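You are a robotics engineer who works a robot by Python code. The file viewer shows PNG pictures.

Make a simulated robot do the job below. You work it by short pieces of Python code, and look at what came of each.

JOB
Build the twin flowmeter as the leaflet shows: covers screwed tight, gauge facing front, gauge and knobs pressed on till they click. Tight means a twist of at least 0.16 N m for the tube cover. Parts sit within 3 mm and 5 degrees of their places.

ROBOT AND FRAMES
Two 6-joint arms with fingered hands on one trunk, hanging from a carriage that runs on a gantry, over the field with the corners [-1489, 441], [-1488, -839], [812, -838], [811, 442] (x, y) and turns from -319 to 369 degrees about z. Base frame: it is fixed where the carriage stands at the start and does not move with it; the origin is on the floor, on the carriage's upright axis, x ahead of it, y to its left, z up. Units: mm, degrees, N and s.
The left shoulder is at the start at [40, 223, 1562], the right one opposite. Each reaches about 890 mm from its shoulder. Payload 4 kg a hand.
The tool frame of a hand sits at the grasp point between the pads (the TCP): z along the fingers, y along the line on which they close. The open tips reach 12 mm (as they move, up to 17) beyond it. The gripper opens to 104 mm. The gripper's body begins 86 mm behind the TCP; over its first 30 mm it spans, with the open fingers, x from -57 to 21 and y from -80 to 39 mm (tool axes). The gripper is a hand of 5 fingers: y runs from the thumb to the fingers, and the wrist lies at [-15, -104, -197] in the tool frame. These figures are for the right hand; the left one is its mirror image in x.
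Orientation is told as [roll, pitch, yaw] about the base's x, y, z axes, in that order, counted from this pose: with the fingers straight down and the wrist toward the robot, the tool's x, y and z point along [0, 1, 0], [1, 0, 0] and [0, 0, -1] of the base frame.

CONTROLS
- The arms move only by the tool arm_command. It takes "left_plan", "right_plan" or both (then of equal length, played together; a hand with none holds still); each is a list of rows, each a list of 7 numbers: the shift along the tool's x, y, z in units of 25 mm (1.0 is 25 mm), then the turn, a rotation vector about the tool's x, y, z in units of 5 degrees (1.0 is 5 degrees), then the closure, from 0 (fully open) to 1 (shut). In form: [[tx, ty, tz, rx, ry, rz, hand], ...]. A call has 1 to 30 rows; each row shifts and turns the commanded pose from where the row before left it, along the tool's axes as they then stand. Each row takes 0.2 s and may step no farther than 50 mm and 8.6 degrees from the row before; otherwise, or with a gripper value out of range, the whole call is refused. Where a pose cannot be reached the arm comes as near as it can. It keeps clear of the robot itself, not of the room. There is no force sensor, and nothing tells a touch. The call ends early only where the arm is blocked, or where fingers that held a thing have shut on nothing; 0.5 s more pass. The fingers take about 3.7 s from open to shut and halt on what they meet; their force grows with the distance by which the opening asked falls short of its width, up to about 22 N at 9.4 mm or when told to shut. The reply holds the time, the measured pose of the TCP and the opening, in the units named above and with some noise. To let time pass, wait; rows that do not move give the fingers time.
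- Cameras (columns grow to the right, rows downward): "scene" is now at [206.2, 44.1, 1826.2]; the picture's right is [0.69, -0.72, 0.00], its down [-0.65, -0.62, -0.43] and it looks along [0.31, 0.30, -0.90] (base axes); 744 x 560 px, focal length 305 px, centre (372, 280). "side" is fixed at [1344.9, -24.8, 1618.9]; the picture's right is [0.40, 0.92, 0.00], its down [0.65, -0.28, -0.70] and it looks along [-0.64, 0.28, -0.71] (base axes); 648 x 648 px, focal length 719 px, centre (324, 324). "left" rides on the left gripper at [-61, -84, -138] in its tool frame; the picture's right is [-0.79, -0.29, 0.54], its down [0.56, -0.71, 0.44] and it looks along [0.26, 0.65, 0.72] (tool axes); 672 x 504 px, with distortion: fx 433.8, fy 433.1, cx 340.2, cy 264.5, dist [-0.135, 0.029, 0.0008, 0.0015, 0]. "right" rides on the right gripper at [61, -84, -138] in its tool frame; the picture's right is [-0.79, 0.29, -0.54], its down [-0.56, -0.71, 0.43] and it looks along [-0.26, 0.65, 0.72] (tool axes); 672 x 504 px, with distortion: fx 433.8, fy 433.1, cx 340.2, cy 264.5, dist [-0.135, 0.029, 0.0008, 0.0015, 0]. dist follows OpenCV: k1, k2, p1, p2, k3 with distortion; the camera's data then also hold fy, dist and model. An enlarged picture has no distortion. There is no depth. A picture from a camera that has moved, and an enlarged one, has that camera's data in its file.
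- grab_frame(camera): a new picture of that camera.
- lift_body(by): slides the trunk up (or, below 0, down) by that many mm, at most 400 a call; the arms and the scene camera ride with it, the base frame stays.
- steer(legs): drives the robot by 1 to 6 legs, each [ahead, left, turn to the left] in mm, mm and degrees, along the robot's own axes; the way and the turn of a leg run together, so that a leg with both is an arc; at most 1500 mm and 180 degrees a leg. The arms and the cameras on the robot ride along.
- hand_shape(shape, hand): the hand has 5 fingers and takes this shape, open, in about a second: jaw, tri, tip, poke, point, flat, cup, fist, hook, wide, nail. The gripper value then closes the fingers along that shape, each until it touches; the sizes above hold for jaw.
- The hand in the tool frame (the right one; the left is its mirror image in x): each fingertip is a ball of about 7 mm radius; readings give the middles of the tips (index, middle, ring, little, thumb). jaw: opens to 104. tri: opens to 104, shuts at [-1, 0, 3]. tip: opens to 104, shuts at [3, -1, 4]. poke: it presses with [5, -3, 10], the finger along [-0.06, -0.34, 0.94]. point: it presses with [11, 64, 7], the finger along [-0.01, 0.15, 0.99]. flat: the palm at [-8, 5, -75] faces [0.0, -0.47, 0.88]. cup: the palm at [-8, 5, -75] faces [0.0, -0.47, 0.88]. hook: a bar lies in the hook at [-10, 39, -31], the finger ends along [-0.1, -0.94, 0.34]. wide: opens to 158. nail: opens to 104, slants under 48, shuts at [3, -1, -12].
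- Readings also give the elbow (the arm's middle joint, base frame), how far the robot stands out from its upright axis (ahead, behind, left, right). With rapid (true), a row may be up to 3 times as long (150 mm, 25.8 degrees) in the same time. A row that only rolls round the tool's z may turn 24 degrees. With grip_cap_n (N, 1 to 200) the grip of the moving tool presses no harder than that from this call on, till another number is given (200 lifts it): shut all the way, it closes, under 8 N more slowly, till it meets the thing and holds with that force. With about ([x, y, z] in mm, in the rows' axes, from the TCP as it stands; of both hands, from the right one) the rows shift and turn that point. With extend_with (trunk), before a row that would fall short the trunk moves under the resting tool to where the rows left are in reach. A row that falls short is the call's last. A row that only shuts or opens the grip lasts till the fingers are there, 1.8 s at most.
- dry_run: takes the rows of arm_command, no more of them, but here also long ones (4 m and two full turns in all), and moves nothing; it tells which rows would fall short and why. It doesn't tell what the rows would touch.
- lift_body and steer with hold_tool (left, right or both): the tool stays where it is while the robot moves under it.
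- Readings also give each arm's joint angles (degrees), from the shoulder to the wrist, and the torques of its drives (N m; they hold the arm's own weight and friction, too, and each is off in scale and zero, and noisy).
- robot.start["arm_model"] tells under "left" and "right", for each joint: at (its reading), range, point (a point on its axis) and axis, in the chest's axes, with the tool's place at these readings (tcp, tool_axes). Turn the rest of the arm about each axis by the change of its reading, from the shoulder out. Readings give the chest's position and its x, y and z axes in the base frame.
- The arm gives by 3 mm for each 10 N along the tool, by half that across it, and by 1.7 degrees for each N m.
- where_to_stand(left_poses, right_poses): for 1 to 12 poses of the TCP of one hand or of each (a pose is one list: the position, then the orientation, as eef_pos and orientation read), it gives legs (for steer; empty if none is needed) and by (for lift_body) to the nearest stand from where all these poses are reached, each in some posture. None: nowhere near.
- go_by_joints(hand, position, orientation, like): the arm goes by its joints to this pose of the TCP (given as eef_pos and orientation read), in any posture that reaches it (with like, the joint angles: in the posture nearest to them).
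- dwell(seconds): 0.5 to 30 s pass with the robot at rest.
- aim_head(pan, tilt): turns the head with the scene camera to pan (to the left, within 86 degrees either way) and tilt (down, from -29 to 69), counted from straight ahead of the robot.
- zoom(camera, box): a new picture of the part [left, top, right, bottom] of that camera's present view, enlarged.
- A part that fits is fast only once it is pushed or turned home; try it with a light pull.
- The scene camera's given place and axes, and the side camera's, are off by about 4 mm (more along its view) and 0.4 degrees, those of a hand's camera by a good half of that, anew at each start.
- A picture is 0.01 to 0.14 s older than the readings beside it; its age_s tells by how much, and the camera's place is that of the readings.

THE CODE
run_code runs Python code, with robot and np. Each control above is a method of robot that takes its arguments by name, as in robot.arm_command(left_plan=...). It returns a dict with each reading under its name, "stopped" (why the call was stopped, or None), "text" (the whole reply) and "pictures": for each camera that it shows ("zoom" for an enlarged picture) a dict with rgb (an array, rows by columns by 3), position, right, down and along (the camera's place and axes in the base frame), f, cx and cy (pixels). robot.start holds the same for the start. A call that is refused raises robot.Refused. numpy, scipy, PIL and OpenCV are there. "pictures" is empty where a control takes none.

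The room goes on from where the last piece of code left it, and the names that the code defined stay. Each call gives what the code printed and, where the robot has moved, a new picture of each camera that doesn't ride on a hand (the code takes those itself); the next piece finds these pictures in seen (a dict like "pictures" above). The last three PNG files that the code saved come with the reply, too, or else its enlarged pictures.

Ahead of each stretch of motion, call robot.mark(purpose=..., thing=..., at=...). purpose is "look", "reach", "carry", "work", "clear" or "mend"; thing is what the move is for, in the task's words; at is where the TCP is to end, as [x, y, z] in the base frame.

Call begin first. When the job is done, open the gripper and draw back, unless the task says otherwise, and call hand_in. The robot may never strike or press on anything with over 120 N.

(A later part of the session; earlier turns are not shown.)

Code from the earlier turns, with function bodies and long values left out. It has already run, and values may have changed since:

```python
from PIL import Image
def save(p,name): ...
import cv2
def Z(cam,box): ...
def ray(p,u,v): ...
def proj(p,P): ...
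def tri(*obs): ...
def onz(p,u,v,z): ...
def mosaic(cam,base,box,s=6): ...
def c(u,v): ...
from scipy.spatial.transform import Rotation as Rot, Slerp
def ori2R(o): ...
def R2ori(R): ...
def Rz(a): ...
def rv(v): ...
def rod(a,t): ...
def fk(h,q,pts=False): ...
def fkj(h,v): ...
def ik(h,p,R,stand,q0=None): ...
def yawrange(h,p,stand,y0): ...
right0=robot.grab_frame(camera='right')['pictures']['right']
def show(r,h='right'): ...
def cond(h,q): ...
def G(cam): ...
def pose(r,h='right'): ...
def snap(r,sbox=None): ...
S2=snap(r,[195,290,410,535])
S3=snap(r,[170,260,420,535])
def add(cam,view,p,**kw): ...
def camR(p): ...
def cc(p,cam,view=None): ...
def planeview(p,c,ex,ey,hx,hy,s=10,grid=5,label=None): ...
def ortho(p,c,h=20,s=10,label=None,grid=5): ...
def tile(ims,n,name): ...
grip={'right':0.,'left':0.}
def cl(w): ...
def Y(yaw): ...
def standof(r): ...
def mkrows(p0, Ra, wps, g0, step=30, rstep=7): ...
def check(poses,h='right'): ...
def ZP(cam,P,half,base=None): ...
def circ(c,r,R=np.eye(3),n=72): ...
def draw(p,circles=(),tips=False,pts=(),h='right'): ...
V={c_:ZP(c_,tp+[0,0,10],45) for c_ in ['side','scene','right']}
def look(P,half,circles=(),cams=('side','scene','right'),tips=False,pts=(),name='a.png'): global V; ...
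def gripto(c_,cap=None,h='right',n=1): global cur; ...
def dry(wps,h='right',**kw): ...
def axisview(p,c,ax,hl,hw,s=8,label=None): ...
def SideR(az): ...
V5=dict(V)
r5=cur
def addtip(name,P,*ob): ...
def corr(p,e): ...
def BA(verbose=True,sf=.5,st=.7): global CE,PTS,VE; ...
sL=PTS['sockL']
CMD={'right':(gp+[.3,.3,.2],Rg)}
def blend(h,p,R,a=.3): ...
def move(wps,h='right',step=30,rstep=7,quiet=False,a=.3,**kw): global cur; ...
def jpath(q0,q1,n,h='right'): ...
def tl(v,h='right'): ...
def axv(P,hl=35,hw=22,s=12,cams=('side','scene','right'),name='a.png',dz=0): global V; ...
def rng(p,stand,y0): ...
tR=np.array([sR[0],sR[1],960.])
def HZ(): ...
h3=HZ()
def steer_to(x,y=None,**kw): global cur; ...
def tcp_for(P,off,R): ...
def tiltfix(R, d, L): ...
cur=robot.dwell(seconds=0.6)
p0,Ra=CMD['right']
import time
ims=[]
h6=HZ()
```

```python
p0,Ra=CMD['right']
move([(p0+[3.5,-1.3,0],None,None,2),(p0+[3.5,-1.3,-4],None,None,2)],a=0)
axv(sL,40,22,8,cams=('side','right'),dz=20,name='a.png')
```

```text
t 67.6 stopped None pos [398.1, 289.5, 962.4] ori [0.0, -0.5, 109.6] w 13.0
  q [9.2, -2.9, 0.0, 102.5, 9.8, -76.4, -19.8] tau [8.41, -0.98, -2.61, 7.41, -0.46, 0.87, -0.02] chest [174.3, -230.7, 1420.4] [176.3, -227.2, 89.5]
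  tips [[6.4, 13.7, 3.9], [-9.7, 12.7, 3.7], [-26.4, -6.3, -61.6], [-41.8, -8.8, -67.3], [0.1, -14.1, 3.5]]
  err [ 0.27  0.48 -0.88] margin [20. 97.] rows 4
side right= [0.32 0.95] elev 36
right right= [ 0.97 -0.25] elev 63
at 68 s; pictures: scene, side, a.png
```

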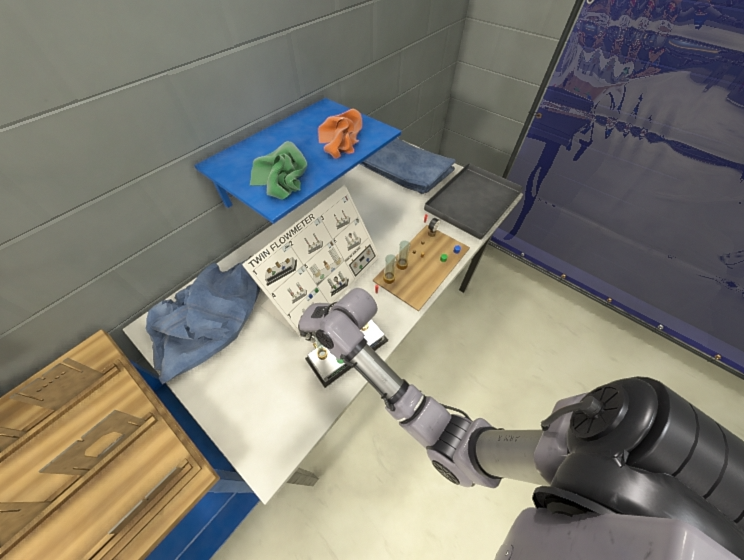

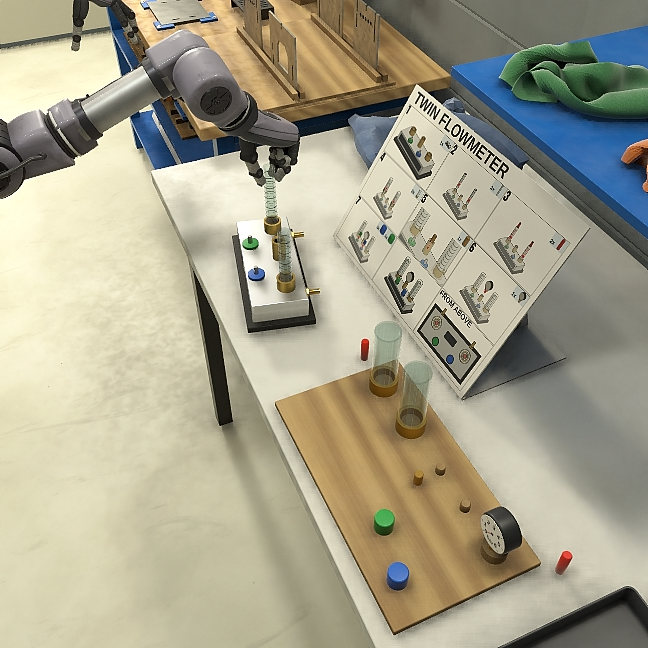

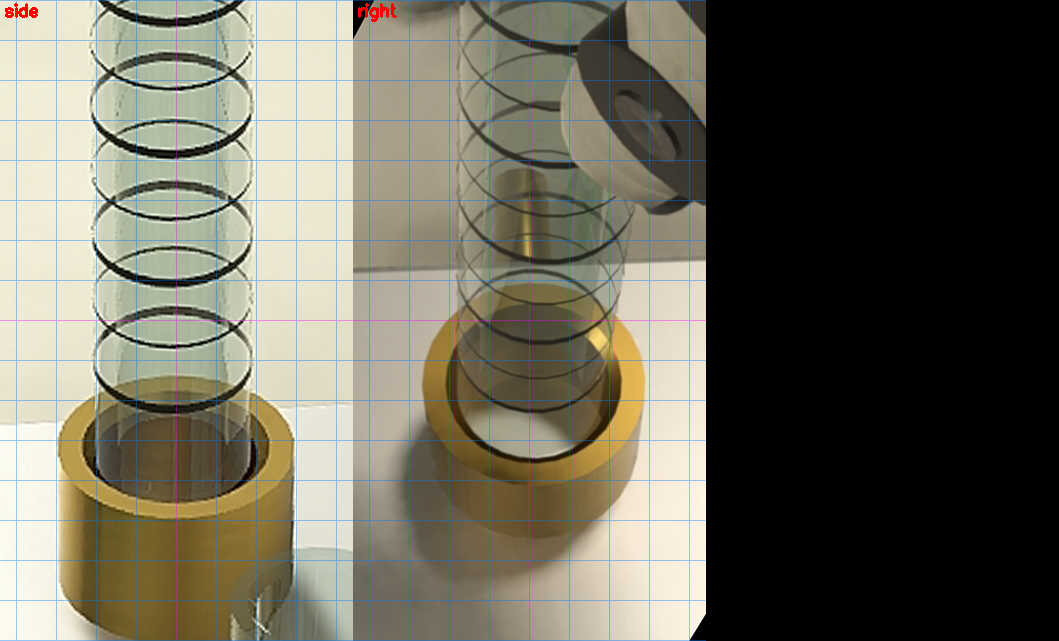

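```python
p0,Ra=CMD['right']
move([(p0+[-2.6,1.4,-4],None,None,1.8),(p0+[-3,1.7,-17.3],None,None,4.5)],a=0)
tL=np.array([sL[0],sL[1],961.]);tR[2]=961
look(tL-[0,0,45],65,[(tL,9.7),(sL,14.8)],cams=('side','right'))
```

```text
t 69.3 stopped None pos [394.8, 291.0, 945.5] ori [0.0, -0.5, 109.6] w 13.3
  q [8.8, -3.2, 0.0, 99.8, 9.7, -73.4, -20.4] tau [8.43, -0.38, -2.25, 8.17, -0.46, 0.82, 0.0] chest [174.3, -230.7, 1420.4] [176.3, -227.2, 89.5]
  tips [[6.4, 13.7, 3.9], [-9.7, 12.7, 3.7], [-26.1, -7.1, -59.6], [-41.5, -8.4, -65.4], [0.1, -14.1, 3.5]]
  err [-0.03  0.28 -0.48] margin [20. 98.] rows 6
at 69 s; pictures: scene, side, a.png
```

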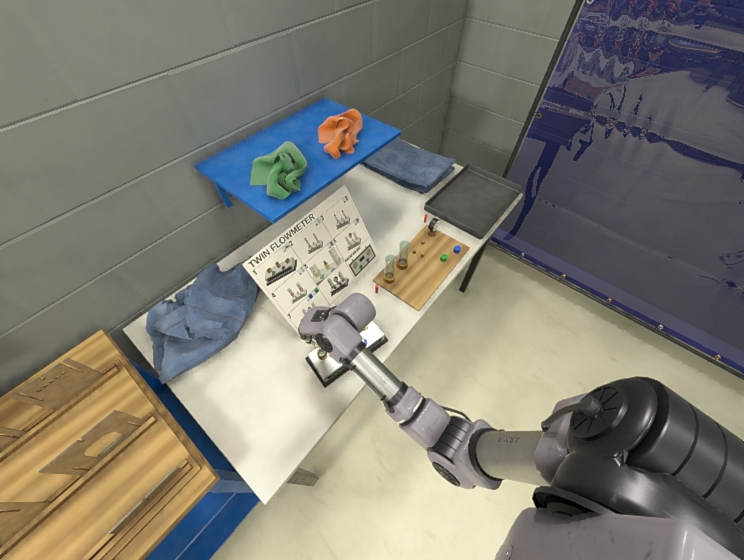

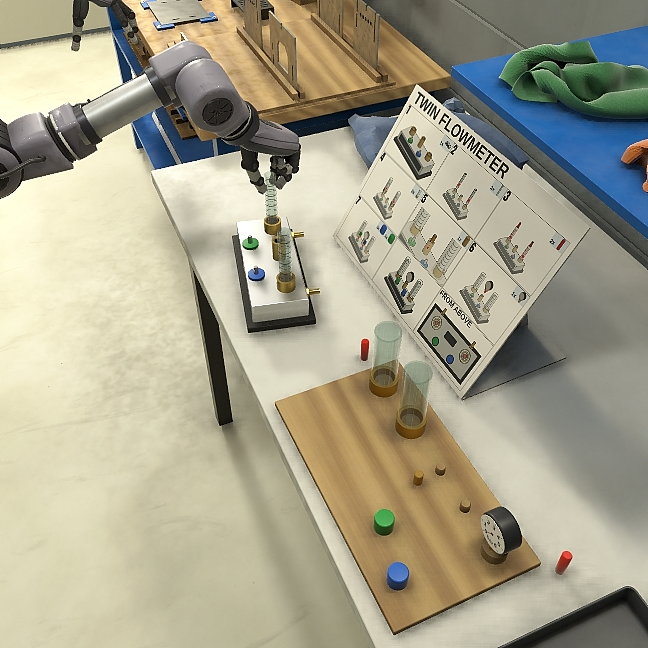

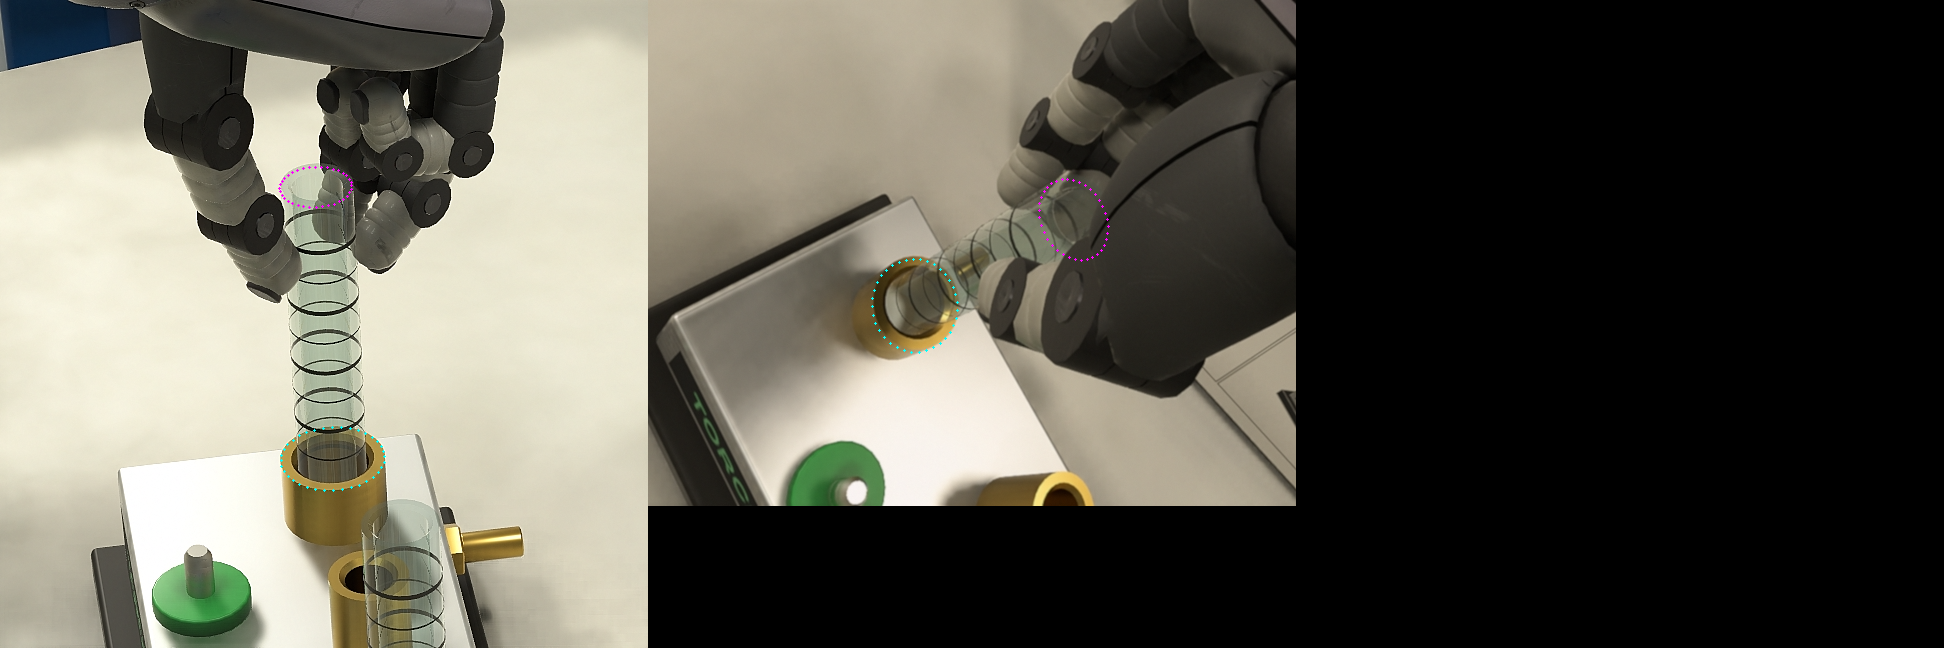

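```python
def track(ref,im,box):
    l,t,r_,b=box;g=lambda x:cv2.cvtColor(x,cv2.COLOR_RGB2GRAY).astype(np.float32)
    m=cv2.matchTemplate(g(im)[max(t-20,0):b+20,l-20:r_+20],g(ref)[t:b,l:r_],cv2.TM_CCOEFF_NORMED);m=cv2.resize(m,None,fx=10,fy=10,interpolation=cv2.INTER_CUBIC)
    y,x=np.unravel_index(m.argmax(),m.shape);return round((x-4.5)/10-20,1),round((y-4.5)/10-min(t,20),1)
ref=HZ()['rgb']
def rep():
    im=HZ()['rgb'];print(cur['clock'],cur['right_gripper_width'],cur['right_fingertips'][2],'thumb',track(ref,im,(285,290,345,380)),'index',track(ref,im,(340,22,400,110)),'ring',track(ref,im,(305,200,345,255)))
for i in range(4): cur=robot.dwell(seconds=.5);rep()
cur=robot.arm_command(right_plan=[[0,0,0,0,0,0,grip['right']]],grip_cap_n=200);print('cap lifted');rep()
for i in range(5): cur=robot.dwell(seconds=.5);rep()
```

```text
69.8 13.3 [-27.6, -5.7, -60.8] thumb (np.float64(-2.6), np.float64(-2.2)) index (np.float64(0.1), np.float64(0.4)) ring (np.float64(-1.8), np.float64(-0.4))
70.3 13.3 [-26.4, -6.3, -61.4] thumb (np.float64(-2.6), np.float64(-2.2)) index (np.float64(0.1), np.float64(0.4)) ring (np.float64(-1.9), np.float64(-0.4))
70.8 13.3 [-26.4, -6.3, -61.4] thumb (np.float64(-1.2), np.float64(0.6)) index (np.float64(-0.1), np.float64(0.6)) ring (np.float64(-1.4), np.float64(0.1))
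71.3 13.2 [-26.4, -6.3, -61.4] thumb (np.float64(-0.6), np.float64(-0.6)) index (np.float64(-0.1), np.float64(0.6)) ring (np.float64(-1.1), np.float64(0.1))
cap lifted
71.7 13.3 [-26.6, -7.0, -61.1] thumb (np.float64(-3.4), np.float64(-0.6)) index (np.float64(-0.1), np.float64(0.6)) ring (np.float64(-2.4), np.float64(0.1))
72.2 13.3 [-26.6, -7.0, -61.1] thumb (np.float64(-3.4), np.float64(-0.6)) index (np.float64(-0.1), np.float64(0.6)) ring (np.float64(-2.4), np.float64(0.1))
72.7 13.3 [-26.6, -7.0, -61.1] thumb (np.float64(-3.4), np.float64(-0.6)) index (np.float64(-0.1), np.float64(0.6)) ring (np.float64(-2.4), np.float64(0.1))
73.2 13.3 [-26.6, -7.0, -61.1] thumb (np.float64(-3.4), np.float64(-0.6)) index (np.float64(-0.1), np.float64(0.6)) ring (np.float64(-2.4), np.float64(0.1))
73.7 13.3 [-26.6, -7.0, -61.1] thumb (np.float64(-3.4), np.float64(-0.6)) index (np.float64(-0.1), np.float64(0.6)) ring (np.float64(-2.4), np.float64(0.1))
74.2 13.3 [-26.6, -7.0, -61.1] thumb (np.float64(-3.4), np.float64(-0.6)) index (np.float64(-0.1), np.float64(0.6)) ring (np.float64(-2.4), np.float64(0.1))
at 74 s; pictures: scene, side, 373_zoom.png, 375_zoom.png, 377_zoom.png
```

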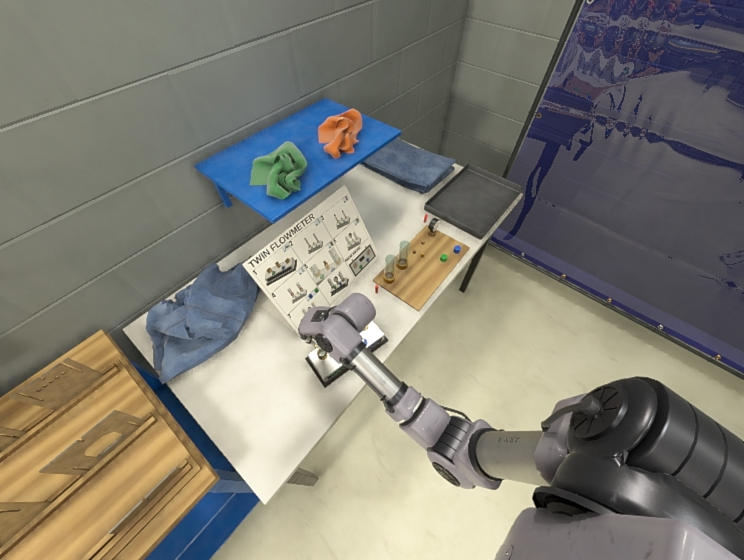

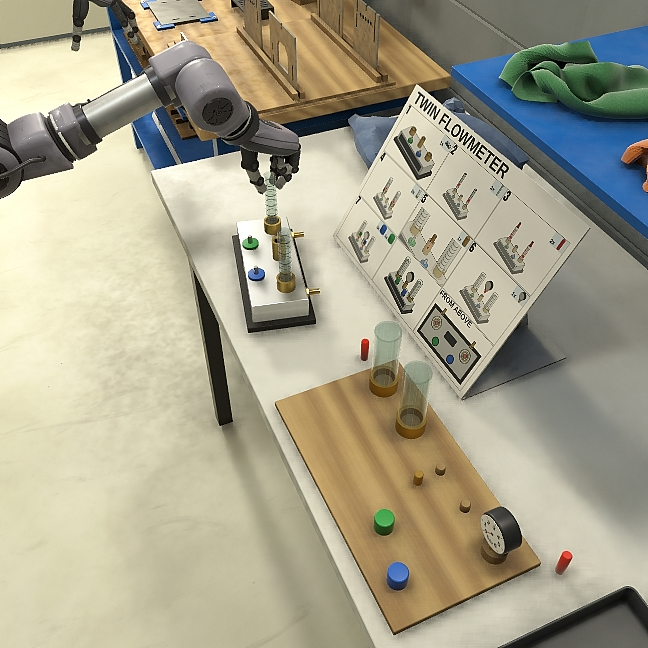

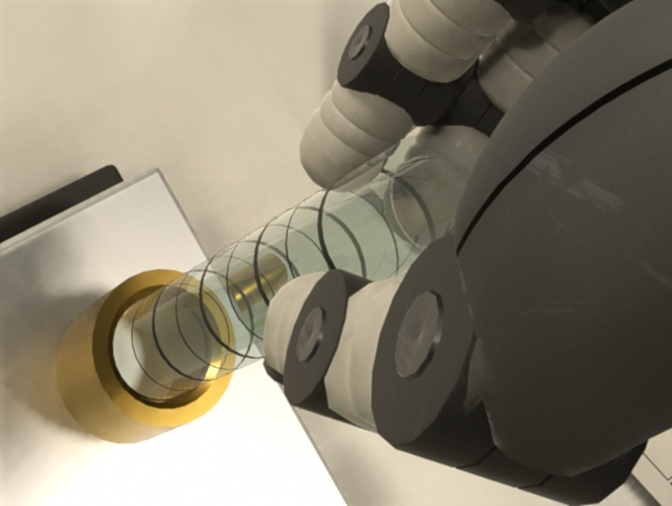

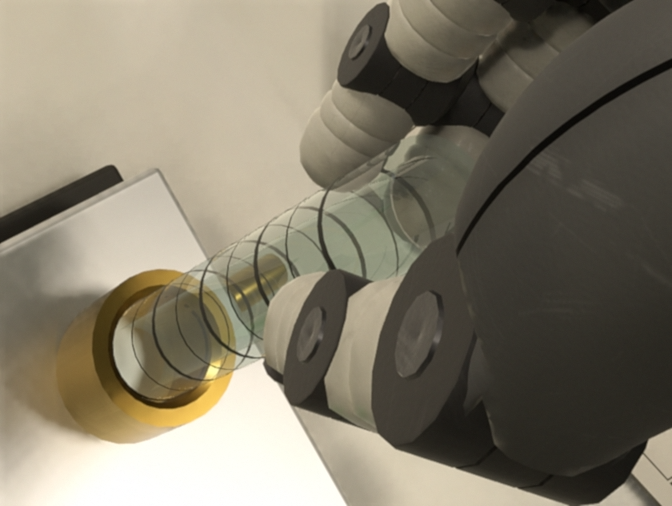

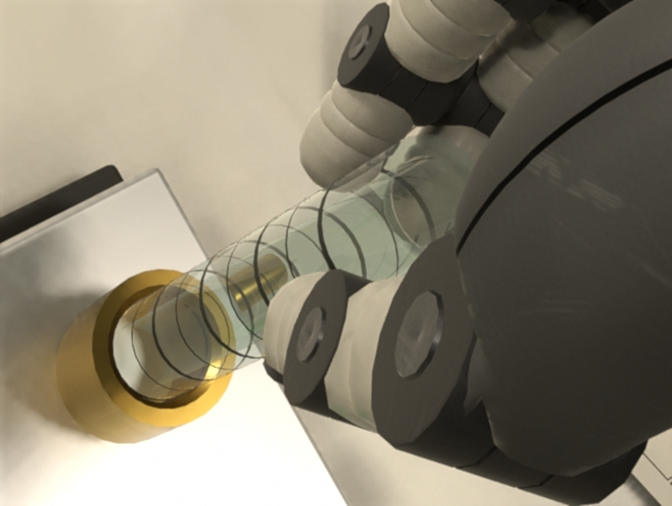

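```python
p0,Ra=CMD['right']
robot.mark(purpose='clear',thing='second flow tube',at=[420,290,1010])
gripto(cl(34))
move([(p0+[0,0,36],None,None,18),([430,290,1015],Y(102),None,25)],a=.6)
cur=robot.hand_shape(shape='tip',hand='right');grip['right']=0.;show(cur)
def TR(yaw,tilt): return Y(yaw)@rv([0,-tilt,0])   # hand leans toward its index side
print(TR(90,30)@[0,0,-100])
f1=PTS['fl1'];f2=PTS['fl2']
for stand in [(174,-231,89.5,1420),(174,-231,89.5,1370),(185,-180,89.5,1420),(200,-160,89.5,1420)]:
    print(stand)
    for n,p,R in [('f1 45',f1-[0,0,6],TR(45,30)),('f1 60',f1-[0,0,6],TR(60,30)),('L125',tL+[0,0,45],TR(125,30)),('L140',tL+[0,0,45],TR(140,30))]:
        q,e,m=ik('right',p,R,stand);print('  ',n,q.round(),round(e,1),round(cond('right',q)),(p+R@[61,-84,-138]).round())
look(tl([0,0,-20]),90,[(tL,9.7),(tR,9.7)],cams=('side','scene','right'))
```

```text
t 75.8 stopped None pos [394.7, 291.0, 945.8] ori [0.0, -0.5, 109.6] w 33.3
  q [8.8, -3.2, 0.0, 99.8, 9.6, -73.4, -20.4] tau [8.58, 0.01, -2.89, 7.65, -0.36, 0.89, 0.06] chest [174.3, -230.7, 1420.4] [176.3, -227.2, 89.5]
  tips [[7.9, 23.8, 3.4], [-10.6, 24.0, 3.6], [-25.7, -7.3, -56.4], [-42.2, -10.5, -62.1], [0.3, -25.4, 3.2]]
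t 77.0 stopped None pos [428.5, 291.4, 1014.2] ori [0.2, -0.2, 101.8] w 33.3
  q [11.4, 0.7, 0.0, 109.0, 8.3, -83.9, -10.4] tau [8.64, 0.6, -2.28, 7.99, -0.43, 0.68, 0.13] chest [174.4, -230.6, 1420.4] [176.3, -227.2, 89.5]
  tips [[7.9, 23.8, 3.4], [-10.6, 24.0, 3.6], [-25.7, -7.3, -56.4], [-42.2, -10.5, -62.1], [0.3, -25.4, 3.2]]
  err [-1.5  1.4 -0.8] margin [20. 91.] rows 4
t 77.9 stopped None pos [428.3, 291.3, 1013.9] ori [0.1, -0.1, 101.9] w 97.6
  q [11.4, 0.6, 0.0, 109.0, 8.2, -83.9, -10.5] tau [8.81, 0.68, -2.6, 6.95, -0.45, 0.82, 0.02] chest [174.3, -230.7, 1420.4] [176.3, -227.2, 89.5]
  tips [[11.2, 56.5, 2.6], [-10.4, -3.9, -45.0], [-25.7, -7.3, -56.4], [-42.2, -10.5, -62.1], [-0.1, -57.5, 2.2]]
[-50.    0.   86.6]
(174, -231, 89.5, 1420)
   f1 45 [ 52.  11.   0.   2. -63. -42.  76.] 138.5 2 [544. 354. 923.]
   f1 60 [ 34.  11.   0.  22. -48. -41.  48.] 0.0 31 [542. 316. 923.]
   L125 [  5. -17.   0. 109. -12. -68. -52.] 0.0 91 [ 344.  153. 1095.]
   L140 [  5.  -9.   0. 112.   5. -74. -63.] 0.0 90 [ 381.  144. 1095.]
(174, -231, 89.5, 1370)
   f1 45 [ 37.  10.   0.  28. -43. -58.  50.] 0.0 41 [544. 354. 923.]
   f1 60 [ 28.  12.   0.  44. -37. -53.  34.] 0.0 64 [542. 316. 923.]
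   L125 [  9. -19.   0. 115. -14. -76. -53.] 0.0 87 [ 344.  153. 1095.]
   L140 [  9. -10.   0. 118.   4. -83. -62.] 0.0 82 [ 381.  144. 1095.]
(185, -180, 89.5, 1420)
   f1 45 [ 27.  10.   0.  36. -44. -57.  53.] 0.0 54 [544. 354. 923.]
   f1 60 [ 19.  11.   0.  48. -39. -50.  39.] 0.0 66 [542. 316. 923.]
   L125 [ -3. -23.   0. 118. -14. -67. -57.] 0.0 85 [ 344.  153. 1095.]
   L140 [ -3. -14.   0. 121.   3. -75. -67.] 0.0 82 [ 381.  144. 1095.]
(200, -160, 89.5, 1420)
   f1 45 [ 21.   9.   0.  45. -43. -61.  51.] 0.0 68 [544. 354. 923.]
   f1 60 [ 14.  10.   0.  56. -39. -53.  38.] 0.0 73 [542. 316. 923.]
   L125 [ -6. -23.   0. 121. -17. -66. -61.] 37.7 83 [ 344.  153. 1095.]
   L140 [ -6. -19.   0. 124.  -0. -75. -70.] 0.0 79 [ 381.  144. 1095.]
at 78 s; pictures: scene, side, a.png
```

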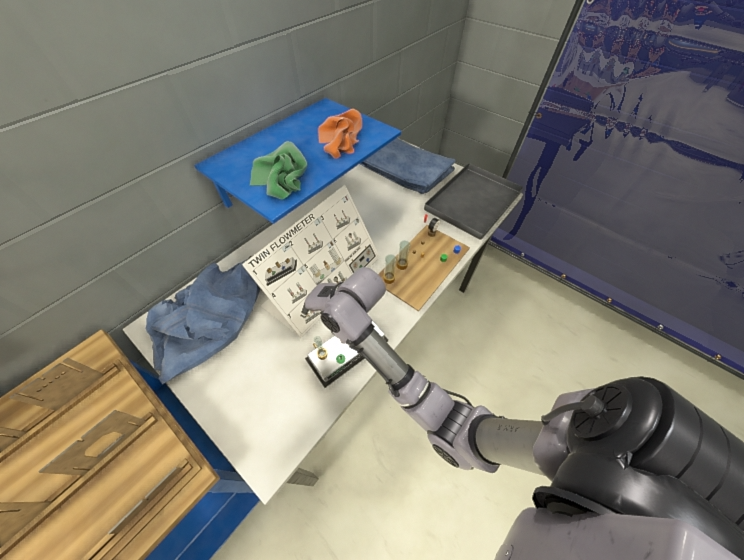

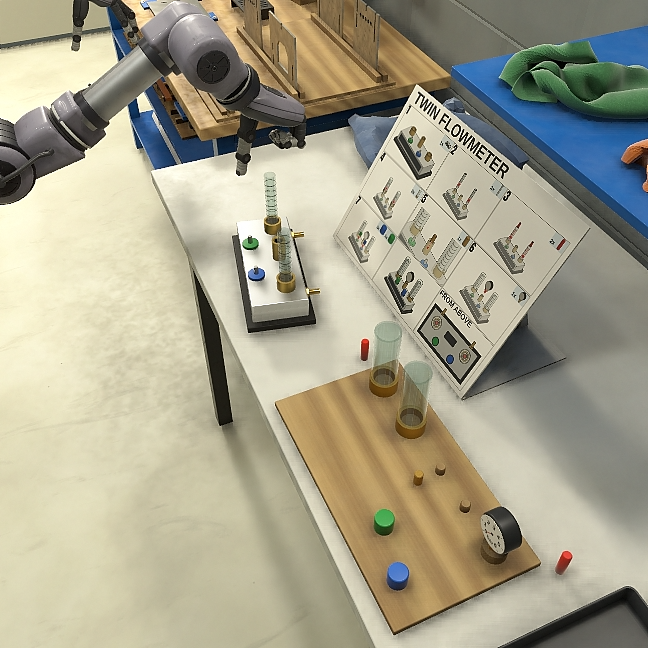

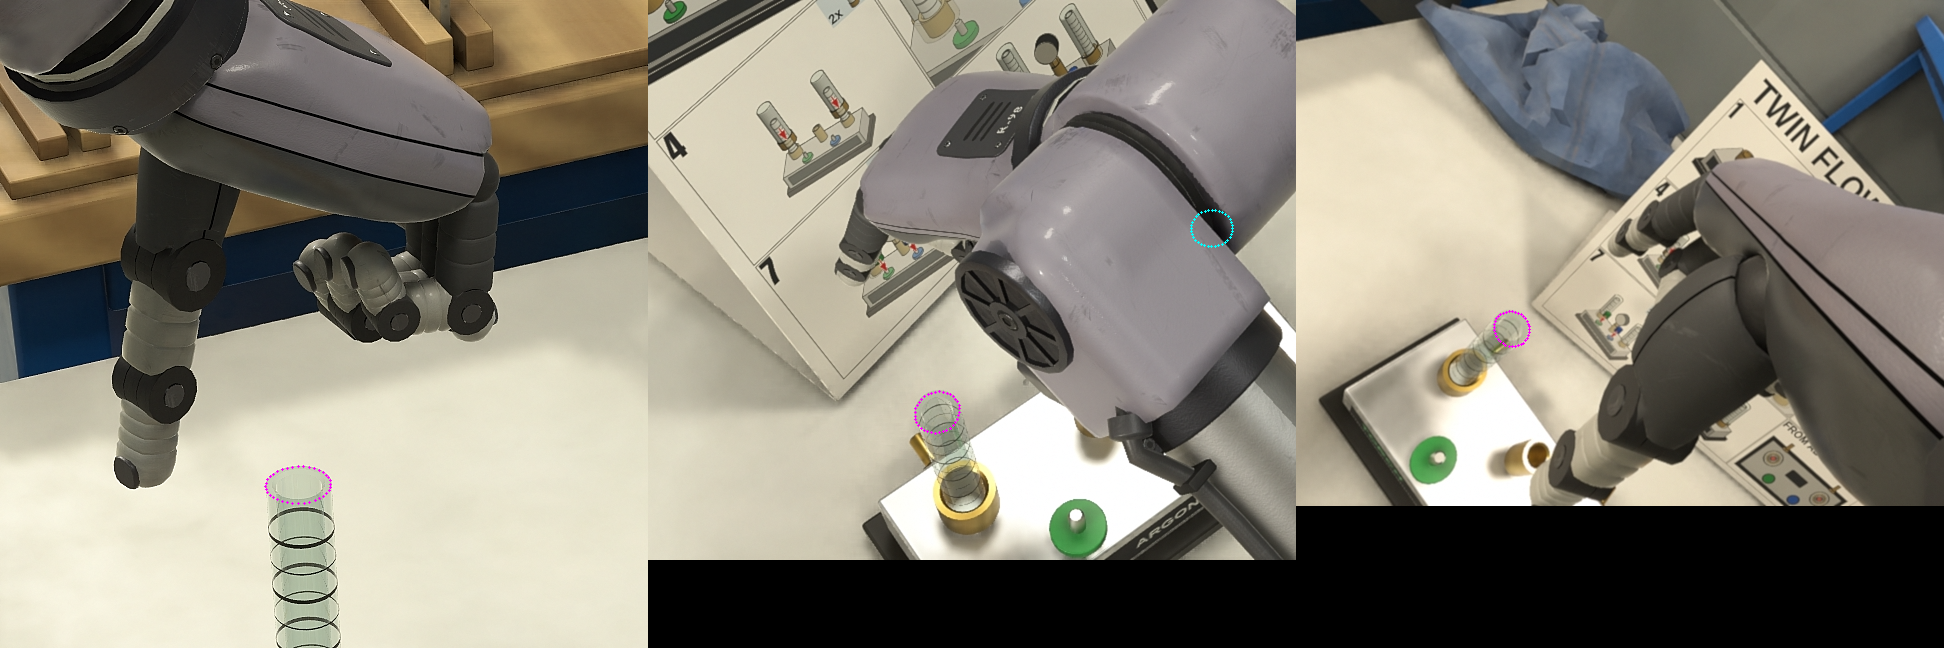

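```python
def handmodel(w,shape='tri'):
    a=(w-16)/2;ch=[]
    ch.append([(7+.08*a,15+a,3.5,7.5),(8+.07*a,25+.8*a,-7-.15*a,8.5),(9+.05*a,34+.45*a,-30-.1*a,9.5),(12,29,-73,12)])
    ch.append([(-10,15+a,3.5,7.5),(-10,27+.8*a,-6-.15*a,8.5),(-10,39+.45*a,-28-.1*a,9.5),(-9,31,-71,12)] if shape=='tri' else [(-10,-4,-48,7.5),(-10,0,-28,8.5),(-10,27,-22,9.5),(-9,31,-71,12)])
    ch.append([(-26,-7,-56,7.5),(-27,-3,-36,8.5),(-28,25,-27,9.5),(-29,29,-73,12)])
    ch.append([(-42,-10,-62,7),(-43,-4,-44,8),(-45,20,-38,9),(-47,23,-80,11)])
    ch.append([(0,-15-a,3,8.5),(0,-24-.8*a,-17,10),(0,-29-.45*a,-53,12.5),(2,-17,-97,17)])
    for x in (9,-8,-26,-43): ch.append([(x,24,-78,15),(x,-12,-102,16),(-15+(x+15)*.7,-42,-120,20)])
    ch.append([(-15,-56,-133,40),(-15,-70,-152,44)]);ch.append([(-15,-104,-197,70),(-15,-104,-198,70)]);ch.append([(63,-90,-145,24),(20,-70,-150,10)])
    return np.array([np.array(c_[i])+(np.array(c_[i+1])-c_[i])*t for c_ in ch for i in range(len(c_)-1) for t in np.linspace(0,1,6)])
def dcyl(S,c_,r_):   # upright cylinder with top centre c_
    dr=np.linalg.norm(S[:,:2]-np.array(c_)[:2],axis=1)-r_;dz=S[:,2]-c_[2]
    return np.where((dr>0)&(dz>0),np.hypot(dr,dz),np.maximum(dr,dz))
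OBS={'cov1':(PTS['cov1'],19.5),'cov2':(PTS['cov2'],19.5),'tR':(tR,10),'tL':(tL,10),'table':([600,300,800],2000)}
def clear(p,R,w,shape='tri',obs=None):
    M=handmodel(w,shape);S=np.array(p)+M[:,:3]@R.T
    return {n:round(float((dcyl(S,*o)-M[:,3]).min())) for n,o in (obs or OBS).items()}
for yw in (120,135,150,165):
    for ti in (0,15,30):
        q,e,m=ik('right',f1-[0,0,6],TR(yw,ti),(174,-231,89.5,1350));q2,e2,m2=ik('right',tL+[0,0,50],TR(max(yw,110+ti),ti),(174,-231,89.5,1350))
        print(yw,ti,clear(f1-[0,0,6],TR(yw,ti),24,'tip'),q.round(),round(e),round(cond('right',q)),q2.round(),round(e2))
p=ZP('side',tl([0,-20,-60]),130);im=p['rgb'].copy();M=handmodel(98,'tip')
for s in M[::2]:
    P=tl(s[:3]);u,v=proj(p,P);cv2.circle(im,(int(u),int(v)),int(s[3]*p['f']/((P-p['position'])@p['along'])),(0,255,0),1)
Image.fromarray(im).save('a.png')
```

```text
120 0 {'cov1': -4, 'cov2': 62, 'tR': 111, 'tL': 253, 'table': 22} [ 33.  32.   0.  47.  58. -63. -61.] 0 42 [ 19.   0.   0. 114.  18. -99. -22.] 0
120 15 {'cov1': 15, 'cov2': 93, 'tR': 88, 'tL': 235, 'table': 21} [ 20.  30.   0.  66.  47. -53. -54.] 0 71 [ 16.  -9.   0. 116.   2. -94. -40.] 0
120 30 {'cov1': 26, 'cov2': 105, 'tR': 71, 'tL': 213, 'table': 19} [ 12.  27.   0.  74.  30. -42. -50.] 0 71 [ 11. -11.   0. 120.   3. -87. -62.] 0
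135 0 {'cov1': 0, 'cov2': 51, 'tR': 121, 'tL': 247, 'table': 22} [ 49.  31.   0.  21.  59. -70. -88.] 12 1 [  21.    5.    0.  111.   31. -102.  -31.] 0
135 15 {'cov1': 16, 'cov2': 80, 'tR': 103, 'tL': 232, 'table': 21} [ 25.  32.   0.  59.  59. -60. -76.] 0 60 [ 17.  -4.   0. 116.  13. -97. -45.] 0
135 30 {'cov1': 27, 'cov2': 106, 'tR': 85, 'tL': 219, 'table': 19} [ 13.  31.   0.  72.  52. -46. -74.] 0 65 [ 11. -11.   0. 120.   3. -87. -62.] 0
150 0 {'cov1': 0, 'cov2': 42, 'tR': 115, 'tL': 243, 'table': 22} [  53.   29.    0.   16.   56.  -79. -102.] 49 6 [  25.    8.    0.  107.   42. -106.  -41.] 0
150 15 {'cov1': 11, 'cov2': 65, 'tR': 99, 'tL': 233, 'table': 21} [ 34.  33.   0.  44.  65. -69. -98.] 0 37 [  18.    2.    0.  115.   28. -100.  -52.] 0
150 30 {'cov1': 23, 'cov2': 90, 'tR': 86, 'tL': 224, 'table': 19} [ 18.  35.   0.  64.  68. -55. -98.] 0 61 [ 12.  -4.   0. 121.  15. -90. -66.] 0
165 0 {'cov1': 0, 'cov2': 37, 'tR': 111, 'tL': 240, 'table': 22} [  52.   29.    0.   20.   53.  -86. -112.] 53 1 [  28.    9.    0.  101.   49. -112.  -53.] 0
165 15 {'cov1': 3, 'cov2': 49, 'tR': 99, 'tL': 236, 'table': 21} [  42.   32.    0.   32.   63.  -79. -116.] 21 18 [  21.    8.    0.  112.   41. -104.  -61.] 0
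165 30 {'cov1': 17, 'cov2': 68, 'tR': 90, 'tL': 232, 'table': 19} [  28.   35.    0.   49.   76.  -67. -120.] 0 43 [ 13.   5.   0. 120.  33. -93. -71.] 0
at 78 s; pictures: a.png
```

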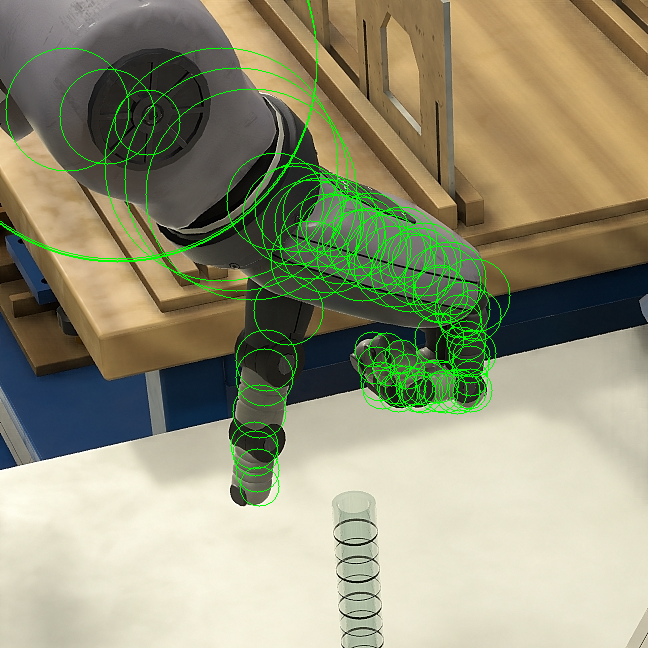

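```python
Rf=TR(110,20);PO=np.array([3,-.5,3.5])
gp=tcp_for(f1-[0,0,9],PO,Rf)
q,e,m=ik('right',gp,Rf,standof(cur));print(q,e,cond('right',q),clear(gp,Rf,26,'tip'));assert e<.1
def pathclear(wps,w,shape,obs=None,h='right'):
    _,poses=mkrows(*CMD[h],wps,0,8,4);cs=[clear(p,R,w,shape,obs) for p,R,g in poses]
    return {n:min(c_[n] for c_ in cs) for n in cs[0]}
wps=[([600,305,1015],TR(108,12),cl(26),30),([672,320,965],Rf,None,22),(gp+[-3,0,60],Rf,None,18),(gp+[0,0,24],Rf,None,12)]
pc_=pathclear(wps,40,'tip');print(pc_);assert min(pc_.values())>8
robot.mark(purpose='reach',thing='first red float',at=gp.round().tolist())
move(wps,a=.6)
look(f1,35,[(f1,4.9)],tips=True)
```

```text
[ 21.01  22.99   0.    53.03  33.23 -36.28 -47.83] 0.02132569918400419 56.34873921655568 {'cov1': 15, 'cov2': 94, 'tR': 60, 'tL': 205, 'table': 21}
{'cov1': 15, 'cov2': 94, 'tR': 43, 'tL': 60, 'table': 45}
t 82.4 stopped None pos [693.7, 327.0, 860.0] ori [-19.8, -0.1, 110.2] w 27.0
  q [18.3, 24.6, 0.0, 60.9, 31.8, -40.8, -43.3] tau [10.22, 9.07, -2.35, 6.92, -0.59, 0.96, -0.04] chest [174.4, -230.7, 1420.4] [176.3, -227.2, 89.5]
  tips [[7.2, 19.8, 4.6], [-10.0, -4.6, -47.4], [-25.7, -7.3, -56.4], [-42.2, -10.5, -62.1], [0.3, -21.1, 3.5]]
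  err [ 3.06 -1.51  1.18] margin [28. 65.] rows 20
at 82 s; pictures: scene, side, a.png
```

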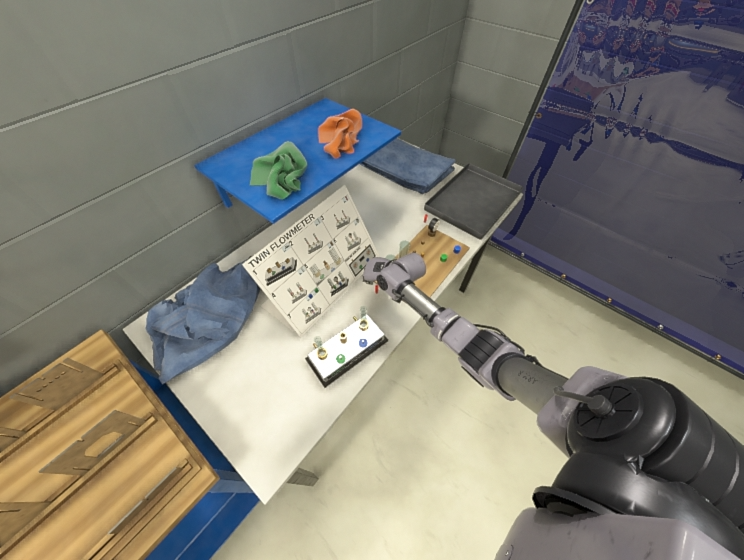

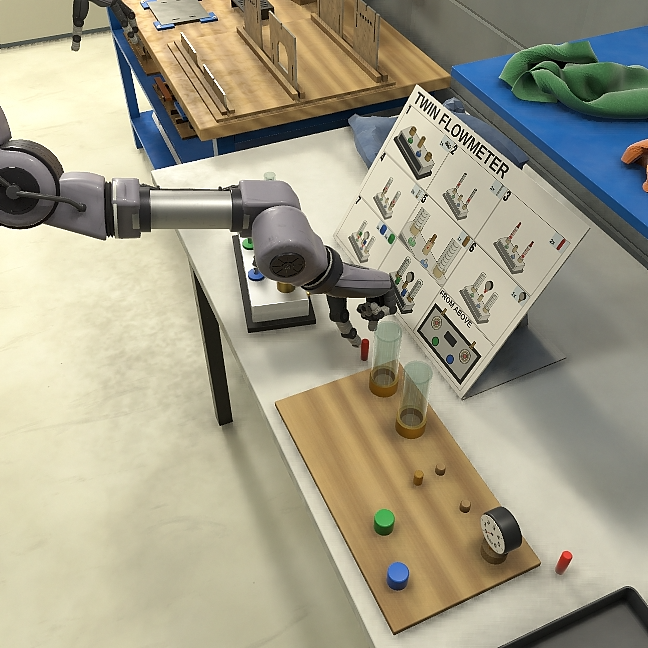

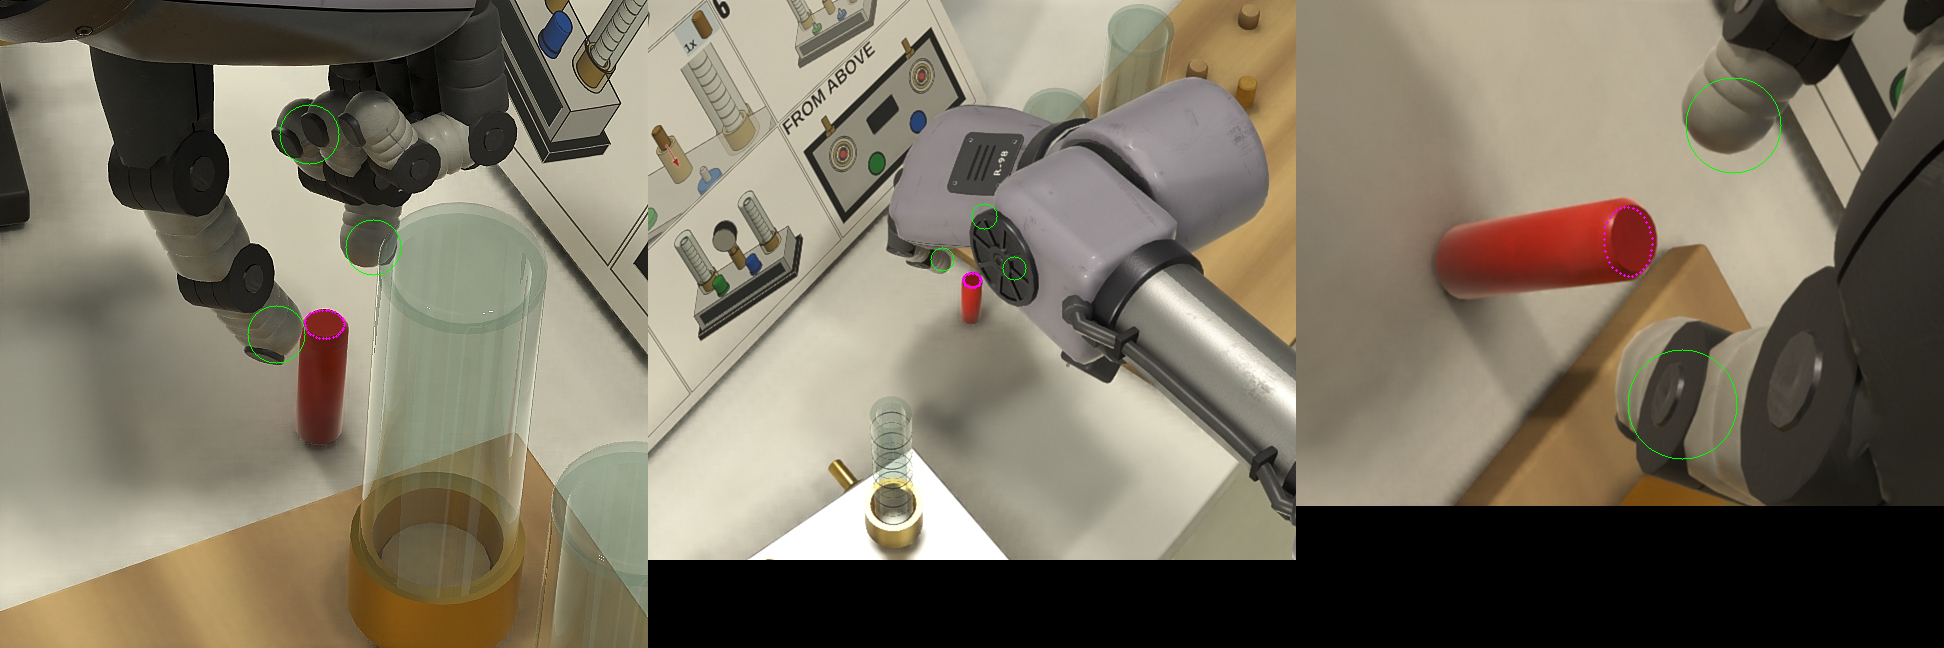

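```python
prs=[(pose(robot.start),right0),(S2['pose'],S2['right']),(S3['pose'],S3['right']),(pose(r5),V5['right']['raw'])]
for (p,R),c_ in prs: print(R.T@(c_['position']-p),Rot.from_matrix(R.T@camR(c_)).as_rotvec(degrees=True))
CT=np.median([R.T@(c_['position']-p) for (p,R),c_ in prs],0);CR=Rot.from_matrix([R.T@camR(c_) for (p,R),c_ in prs]).mean().as_matrix()
def fresh():
    c_=G('right');R=camR(c_)@CR.T;return c_['position']-R@CT,R
p,R=fresh();print(p,R2ori(R),CMD['right'][0])
def fkw(h='right'):
    s=standof(cur);p,R=fk(h,cur[h+'_joint angles']);return Rz(s[2])@p+[s[0],s[1],s[3]]
print('fk',fkw())
U=np.array([6,24,.6]);U/=np.linalg.norm(U)
def TP(yaw,tilt):
    return Y(yaw)@rv([-np.degrees(np.arcsin(U[2]))/U[1],0,0])@rv(-tilt*U)
print(TP(110,20)@U,R2ori(TP(110,20)),clear(gp,TP(110,22),26,'tip'))
```

```text
[  61.81  -83.61 -138.18] [-34.88  47.49 140.76]
[  61.66  -83.94 -136.69] [-35.27  47.62 140.78]
[  61.6   -83.24 -135.99] [-35.17  47.54 140.75]
[  60.48  -82.83 -137.24] [-35.28  47.36 140.73]
[691.84 327.5  859.97] [-19.69  -0.04 110.  ] [692.48 327.6  859.53]
fk [691.85 327.45 861.27]
[-0.56  0.83  0.  ] [-19.49  -6.11 111.3 ] {'cov1': 13, 'cov2': 93, 'tR': 72, 'tL': 215, 'table': 21}
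at 82 s; pictures: none, as the robot has not moved
```

```python
CT=np.array([61.3,-83.6,-137.6])
def blend(h,p,R,a=.3):
    pm,Rm=pose(cur,h)
    if h=='right':
        pf,Rf_=fresh();pm=.35*pm+.65*pf
    CMD[h]=(p+a*(pm-p),R@Rot.from_rotvec(a*Rot.from_matrix(R.T@Rm).as_rotvec()).as_matrix())
def draw(p,circles=(),tips=False,pts=(),h='right'):
    im=p['rgb'].copy()
    for k,c_ in enumerate(circles):
        for u,v in proj(p,circ(*c_,n=37)):cv2.circle(im,(int(round(u)),int(round(v))),1,[(255,0,255),(0,255,255),(255,0,0),(0,0,255)][k%4],-1)
    for P in pts:
        u,v=proj(p,P);cv2.drawMarker(im,(int(round(u)),int(round(v))),(0,0,255),cv2.MARKER_CROSS,12,1)
    if tips:
        p0,Ra=fresh();uv={}
        for i in ((0,1,4) if cur[h+'_shape'] in('tri','jaw') else (0,4)):
            P=p0+Ra@np.array(cur[h+'_fingertips'][i]);u,v=proj(p,P);rr=7*p['f']/((P-p['position'])@p['along']);uv[i]=(int(round(u)),int(round(v)))
            cv2.circle(im,uv[i],int(round(rr)),(0,255,0),1)
        if len(uv)==2:cv2.line(im,uv[0],uv[4],(0,255,0),1)
    return im
CMD['right']=(np.array([691.8,327.4,860.2]),CMD['right'][1])
Rf=TP(110,22);PO=np.array([3.3,-.5,3.6]);gp=tcp_for(f1-[0,0,9],PO,Rf)
move([(gp+[0,0,14],Rf,None,8),(gp,Rf,None,7)],rstep=4)
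look(f1-[0,0,12],30,[(f1,4.9)],tips=True,pts=[f1-[0,0,9]])
p,R=fresh();print(R.T@(f1-[0,0,9]-p))
```

```text
t 83.6 stopped None pos [690.8, 326.5, 833.9] ori [-21.6, -6.1, 111.3] w 27.0
  q [17.1, 24.4, 0.0, 56.3, 41.8, -30.2, -53.3] tau [9.93, 9.52, -2.23, 7.54, -0.55, 0.9, 0.05] chest [174.3, -230.8, 1420.4] [176.3, -227.2, 89.5]
  tips [[7.2, 19.8, 4.6], [-10.0, -4.6, -47.4], [-25.7, -7.3, -56.4], [-42.2, -10.5, -62.1], [0.3, -21.1, 3.5]]
  err [-0.13 -1.61 -1.19] margin [48. 47.] rows 4
[1.67 1.19 0.41]
at 84 s; pictures: scene, side, a.png
```

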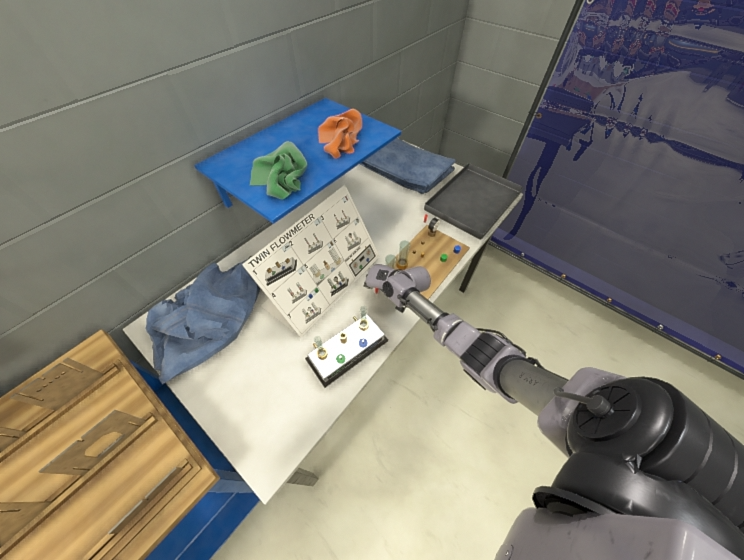

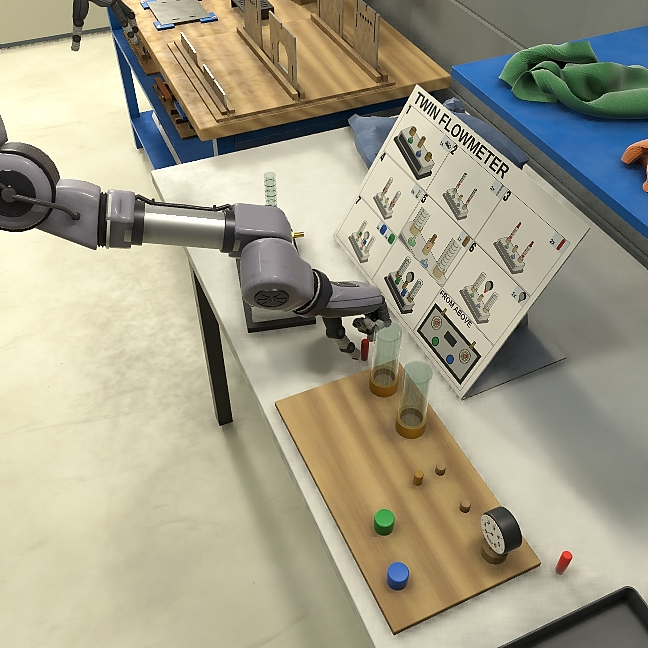

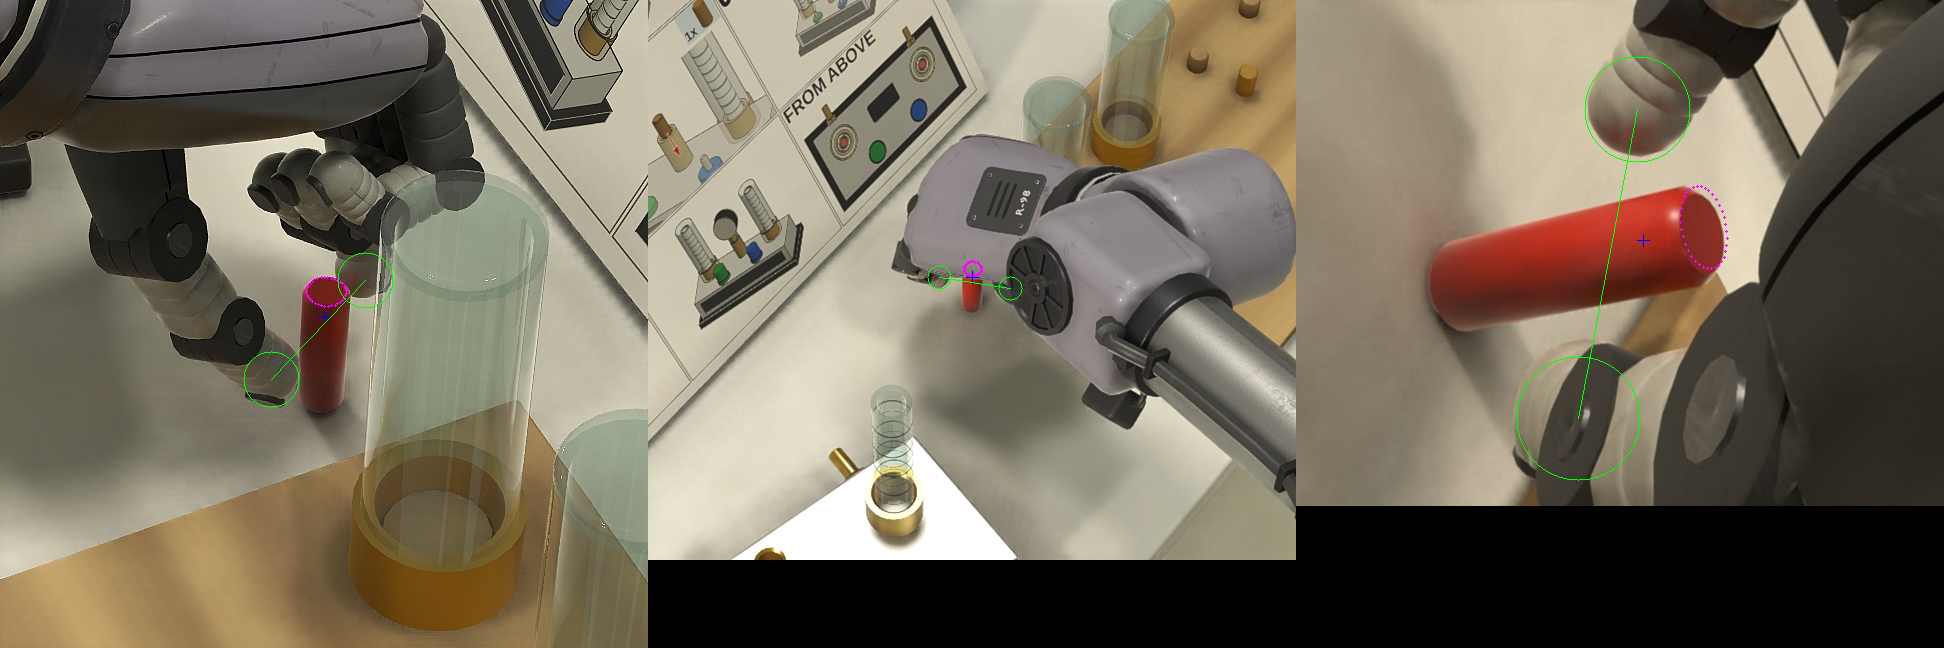

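```python
I_,e1=tri((V['side'],364,279),(V['right'],353,107));T_,e2=tri((V['side'],271,378),(V['right'],292,413));F_,e3=tri((V['side'],326,291),(V['right'],418,229))
print(I_,e1,T_,e2,F_,e3);p,R=fresh();print(p,fkw(),R.T@(I_-p),R.T@(T_-p))
mid=(I_+T_)/2;u=(I_-T_)/np.linalg.norm(I_-T_);n=np.cross([0,0,1],u);print('along',(F_-mid)@u,'lateral(+ toward index side)',(F_-mid)@n,'dz',(F_-mid)[2],(F_-mid))
```

```text
[678.7 343.9 826.8] [0.0, 0.0] [699.  308.3 825.6] [0.0, 0.0] [689.3 327.4 839.4] [0.2, 0.2]
[691.06 326.79 831.37] [690.55 327.31 834.67] [ 7.41 19.82  4.31] [  0.66 -20.62   3.58]
along 1.2923593580770376 lateral(+ toward index side) -1.0344240893846188 dz 13.199999999999932 [ 0.45  1.3  13.2 ]
at 84 s; pictures: none, as the robot has not moved
```

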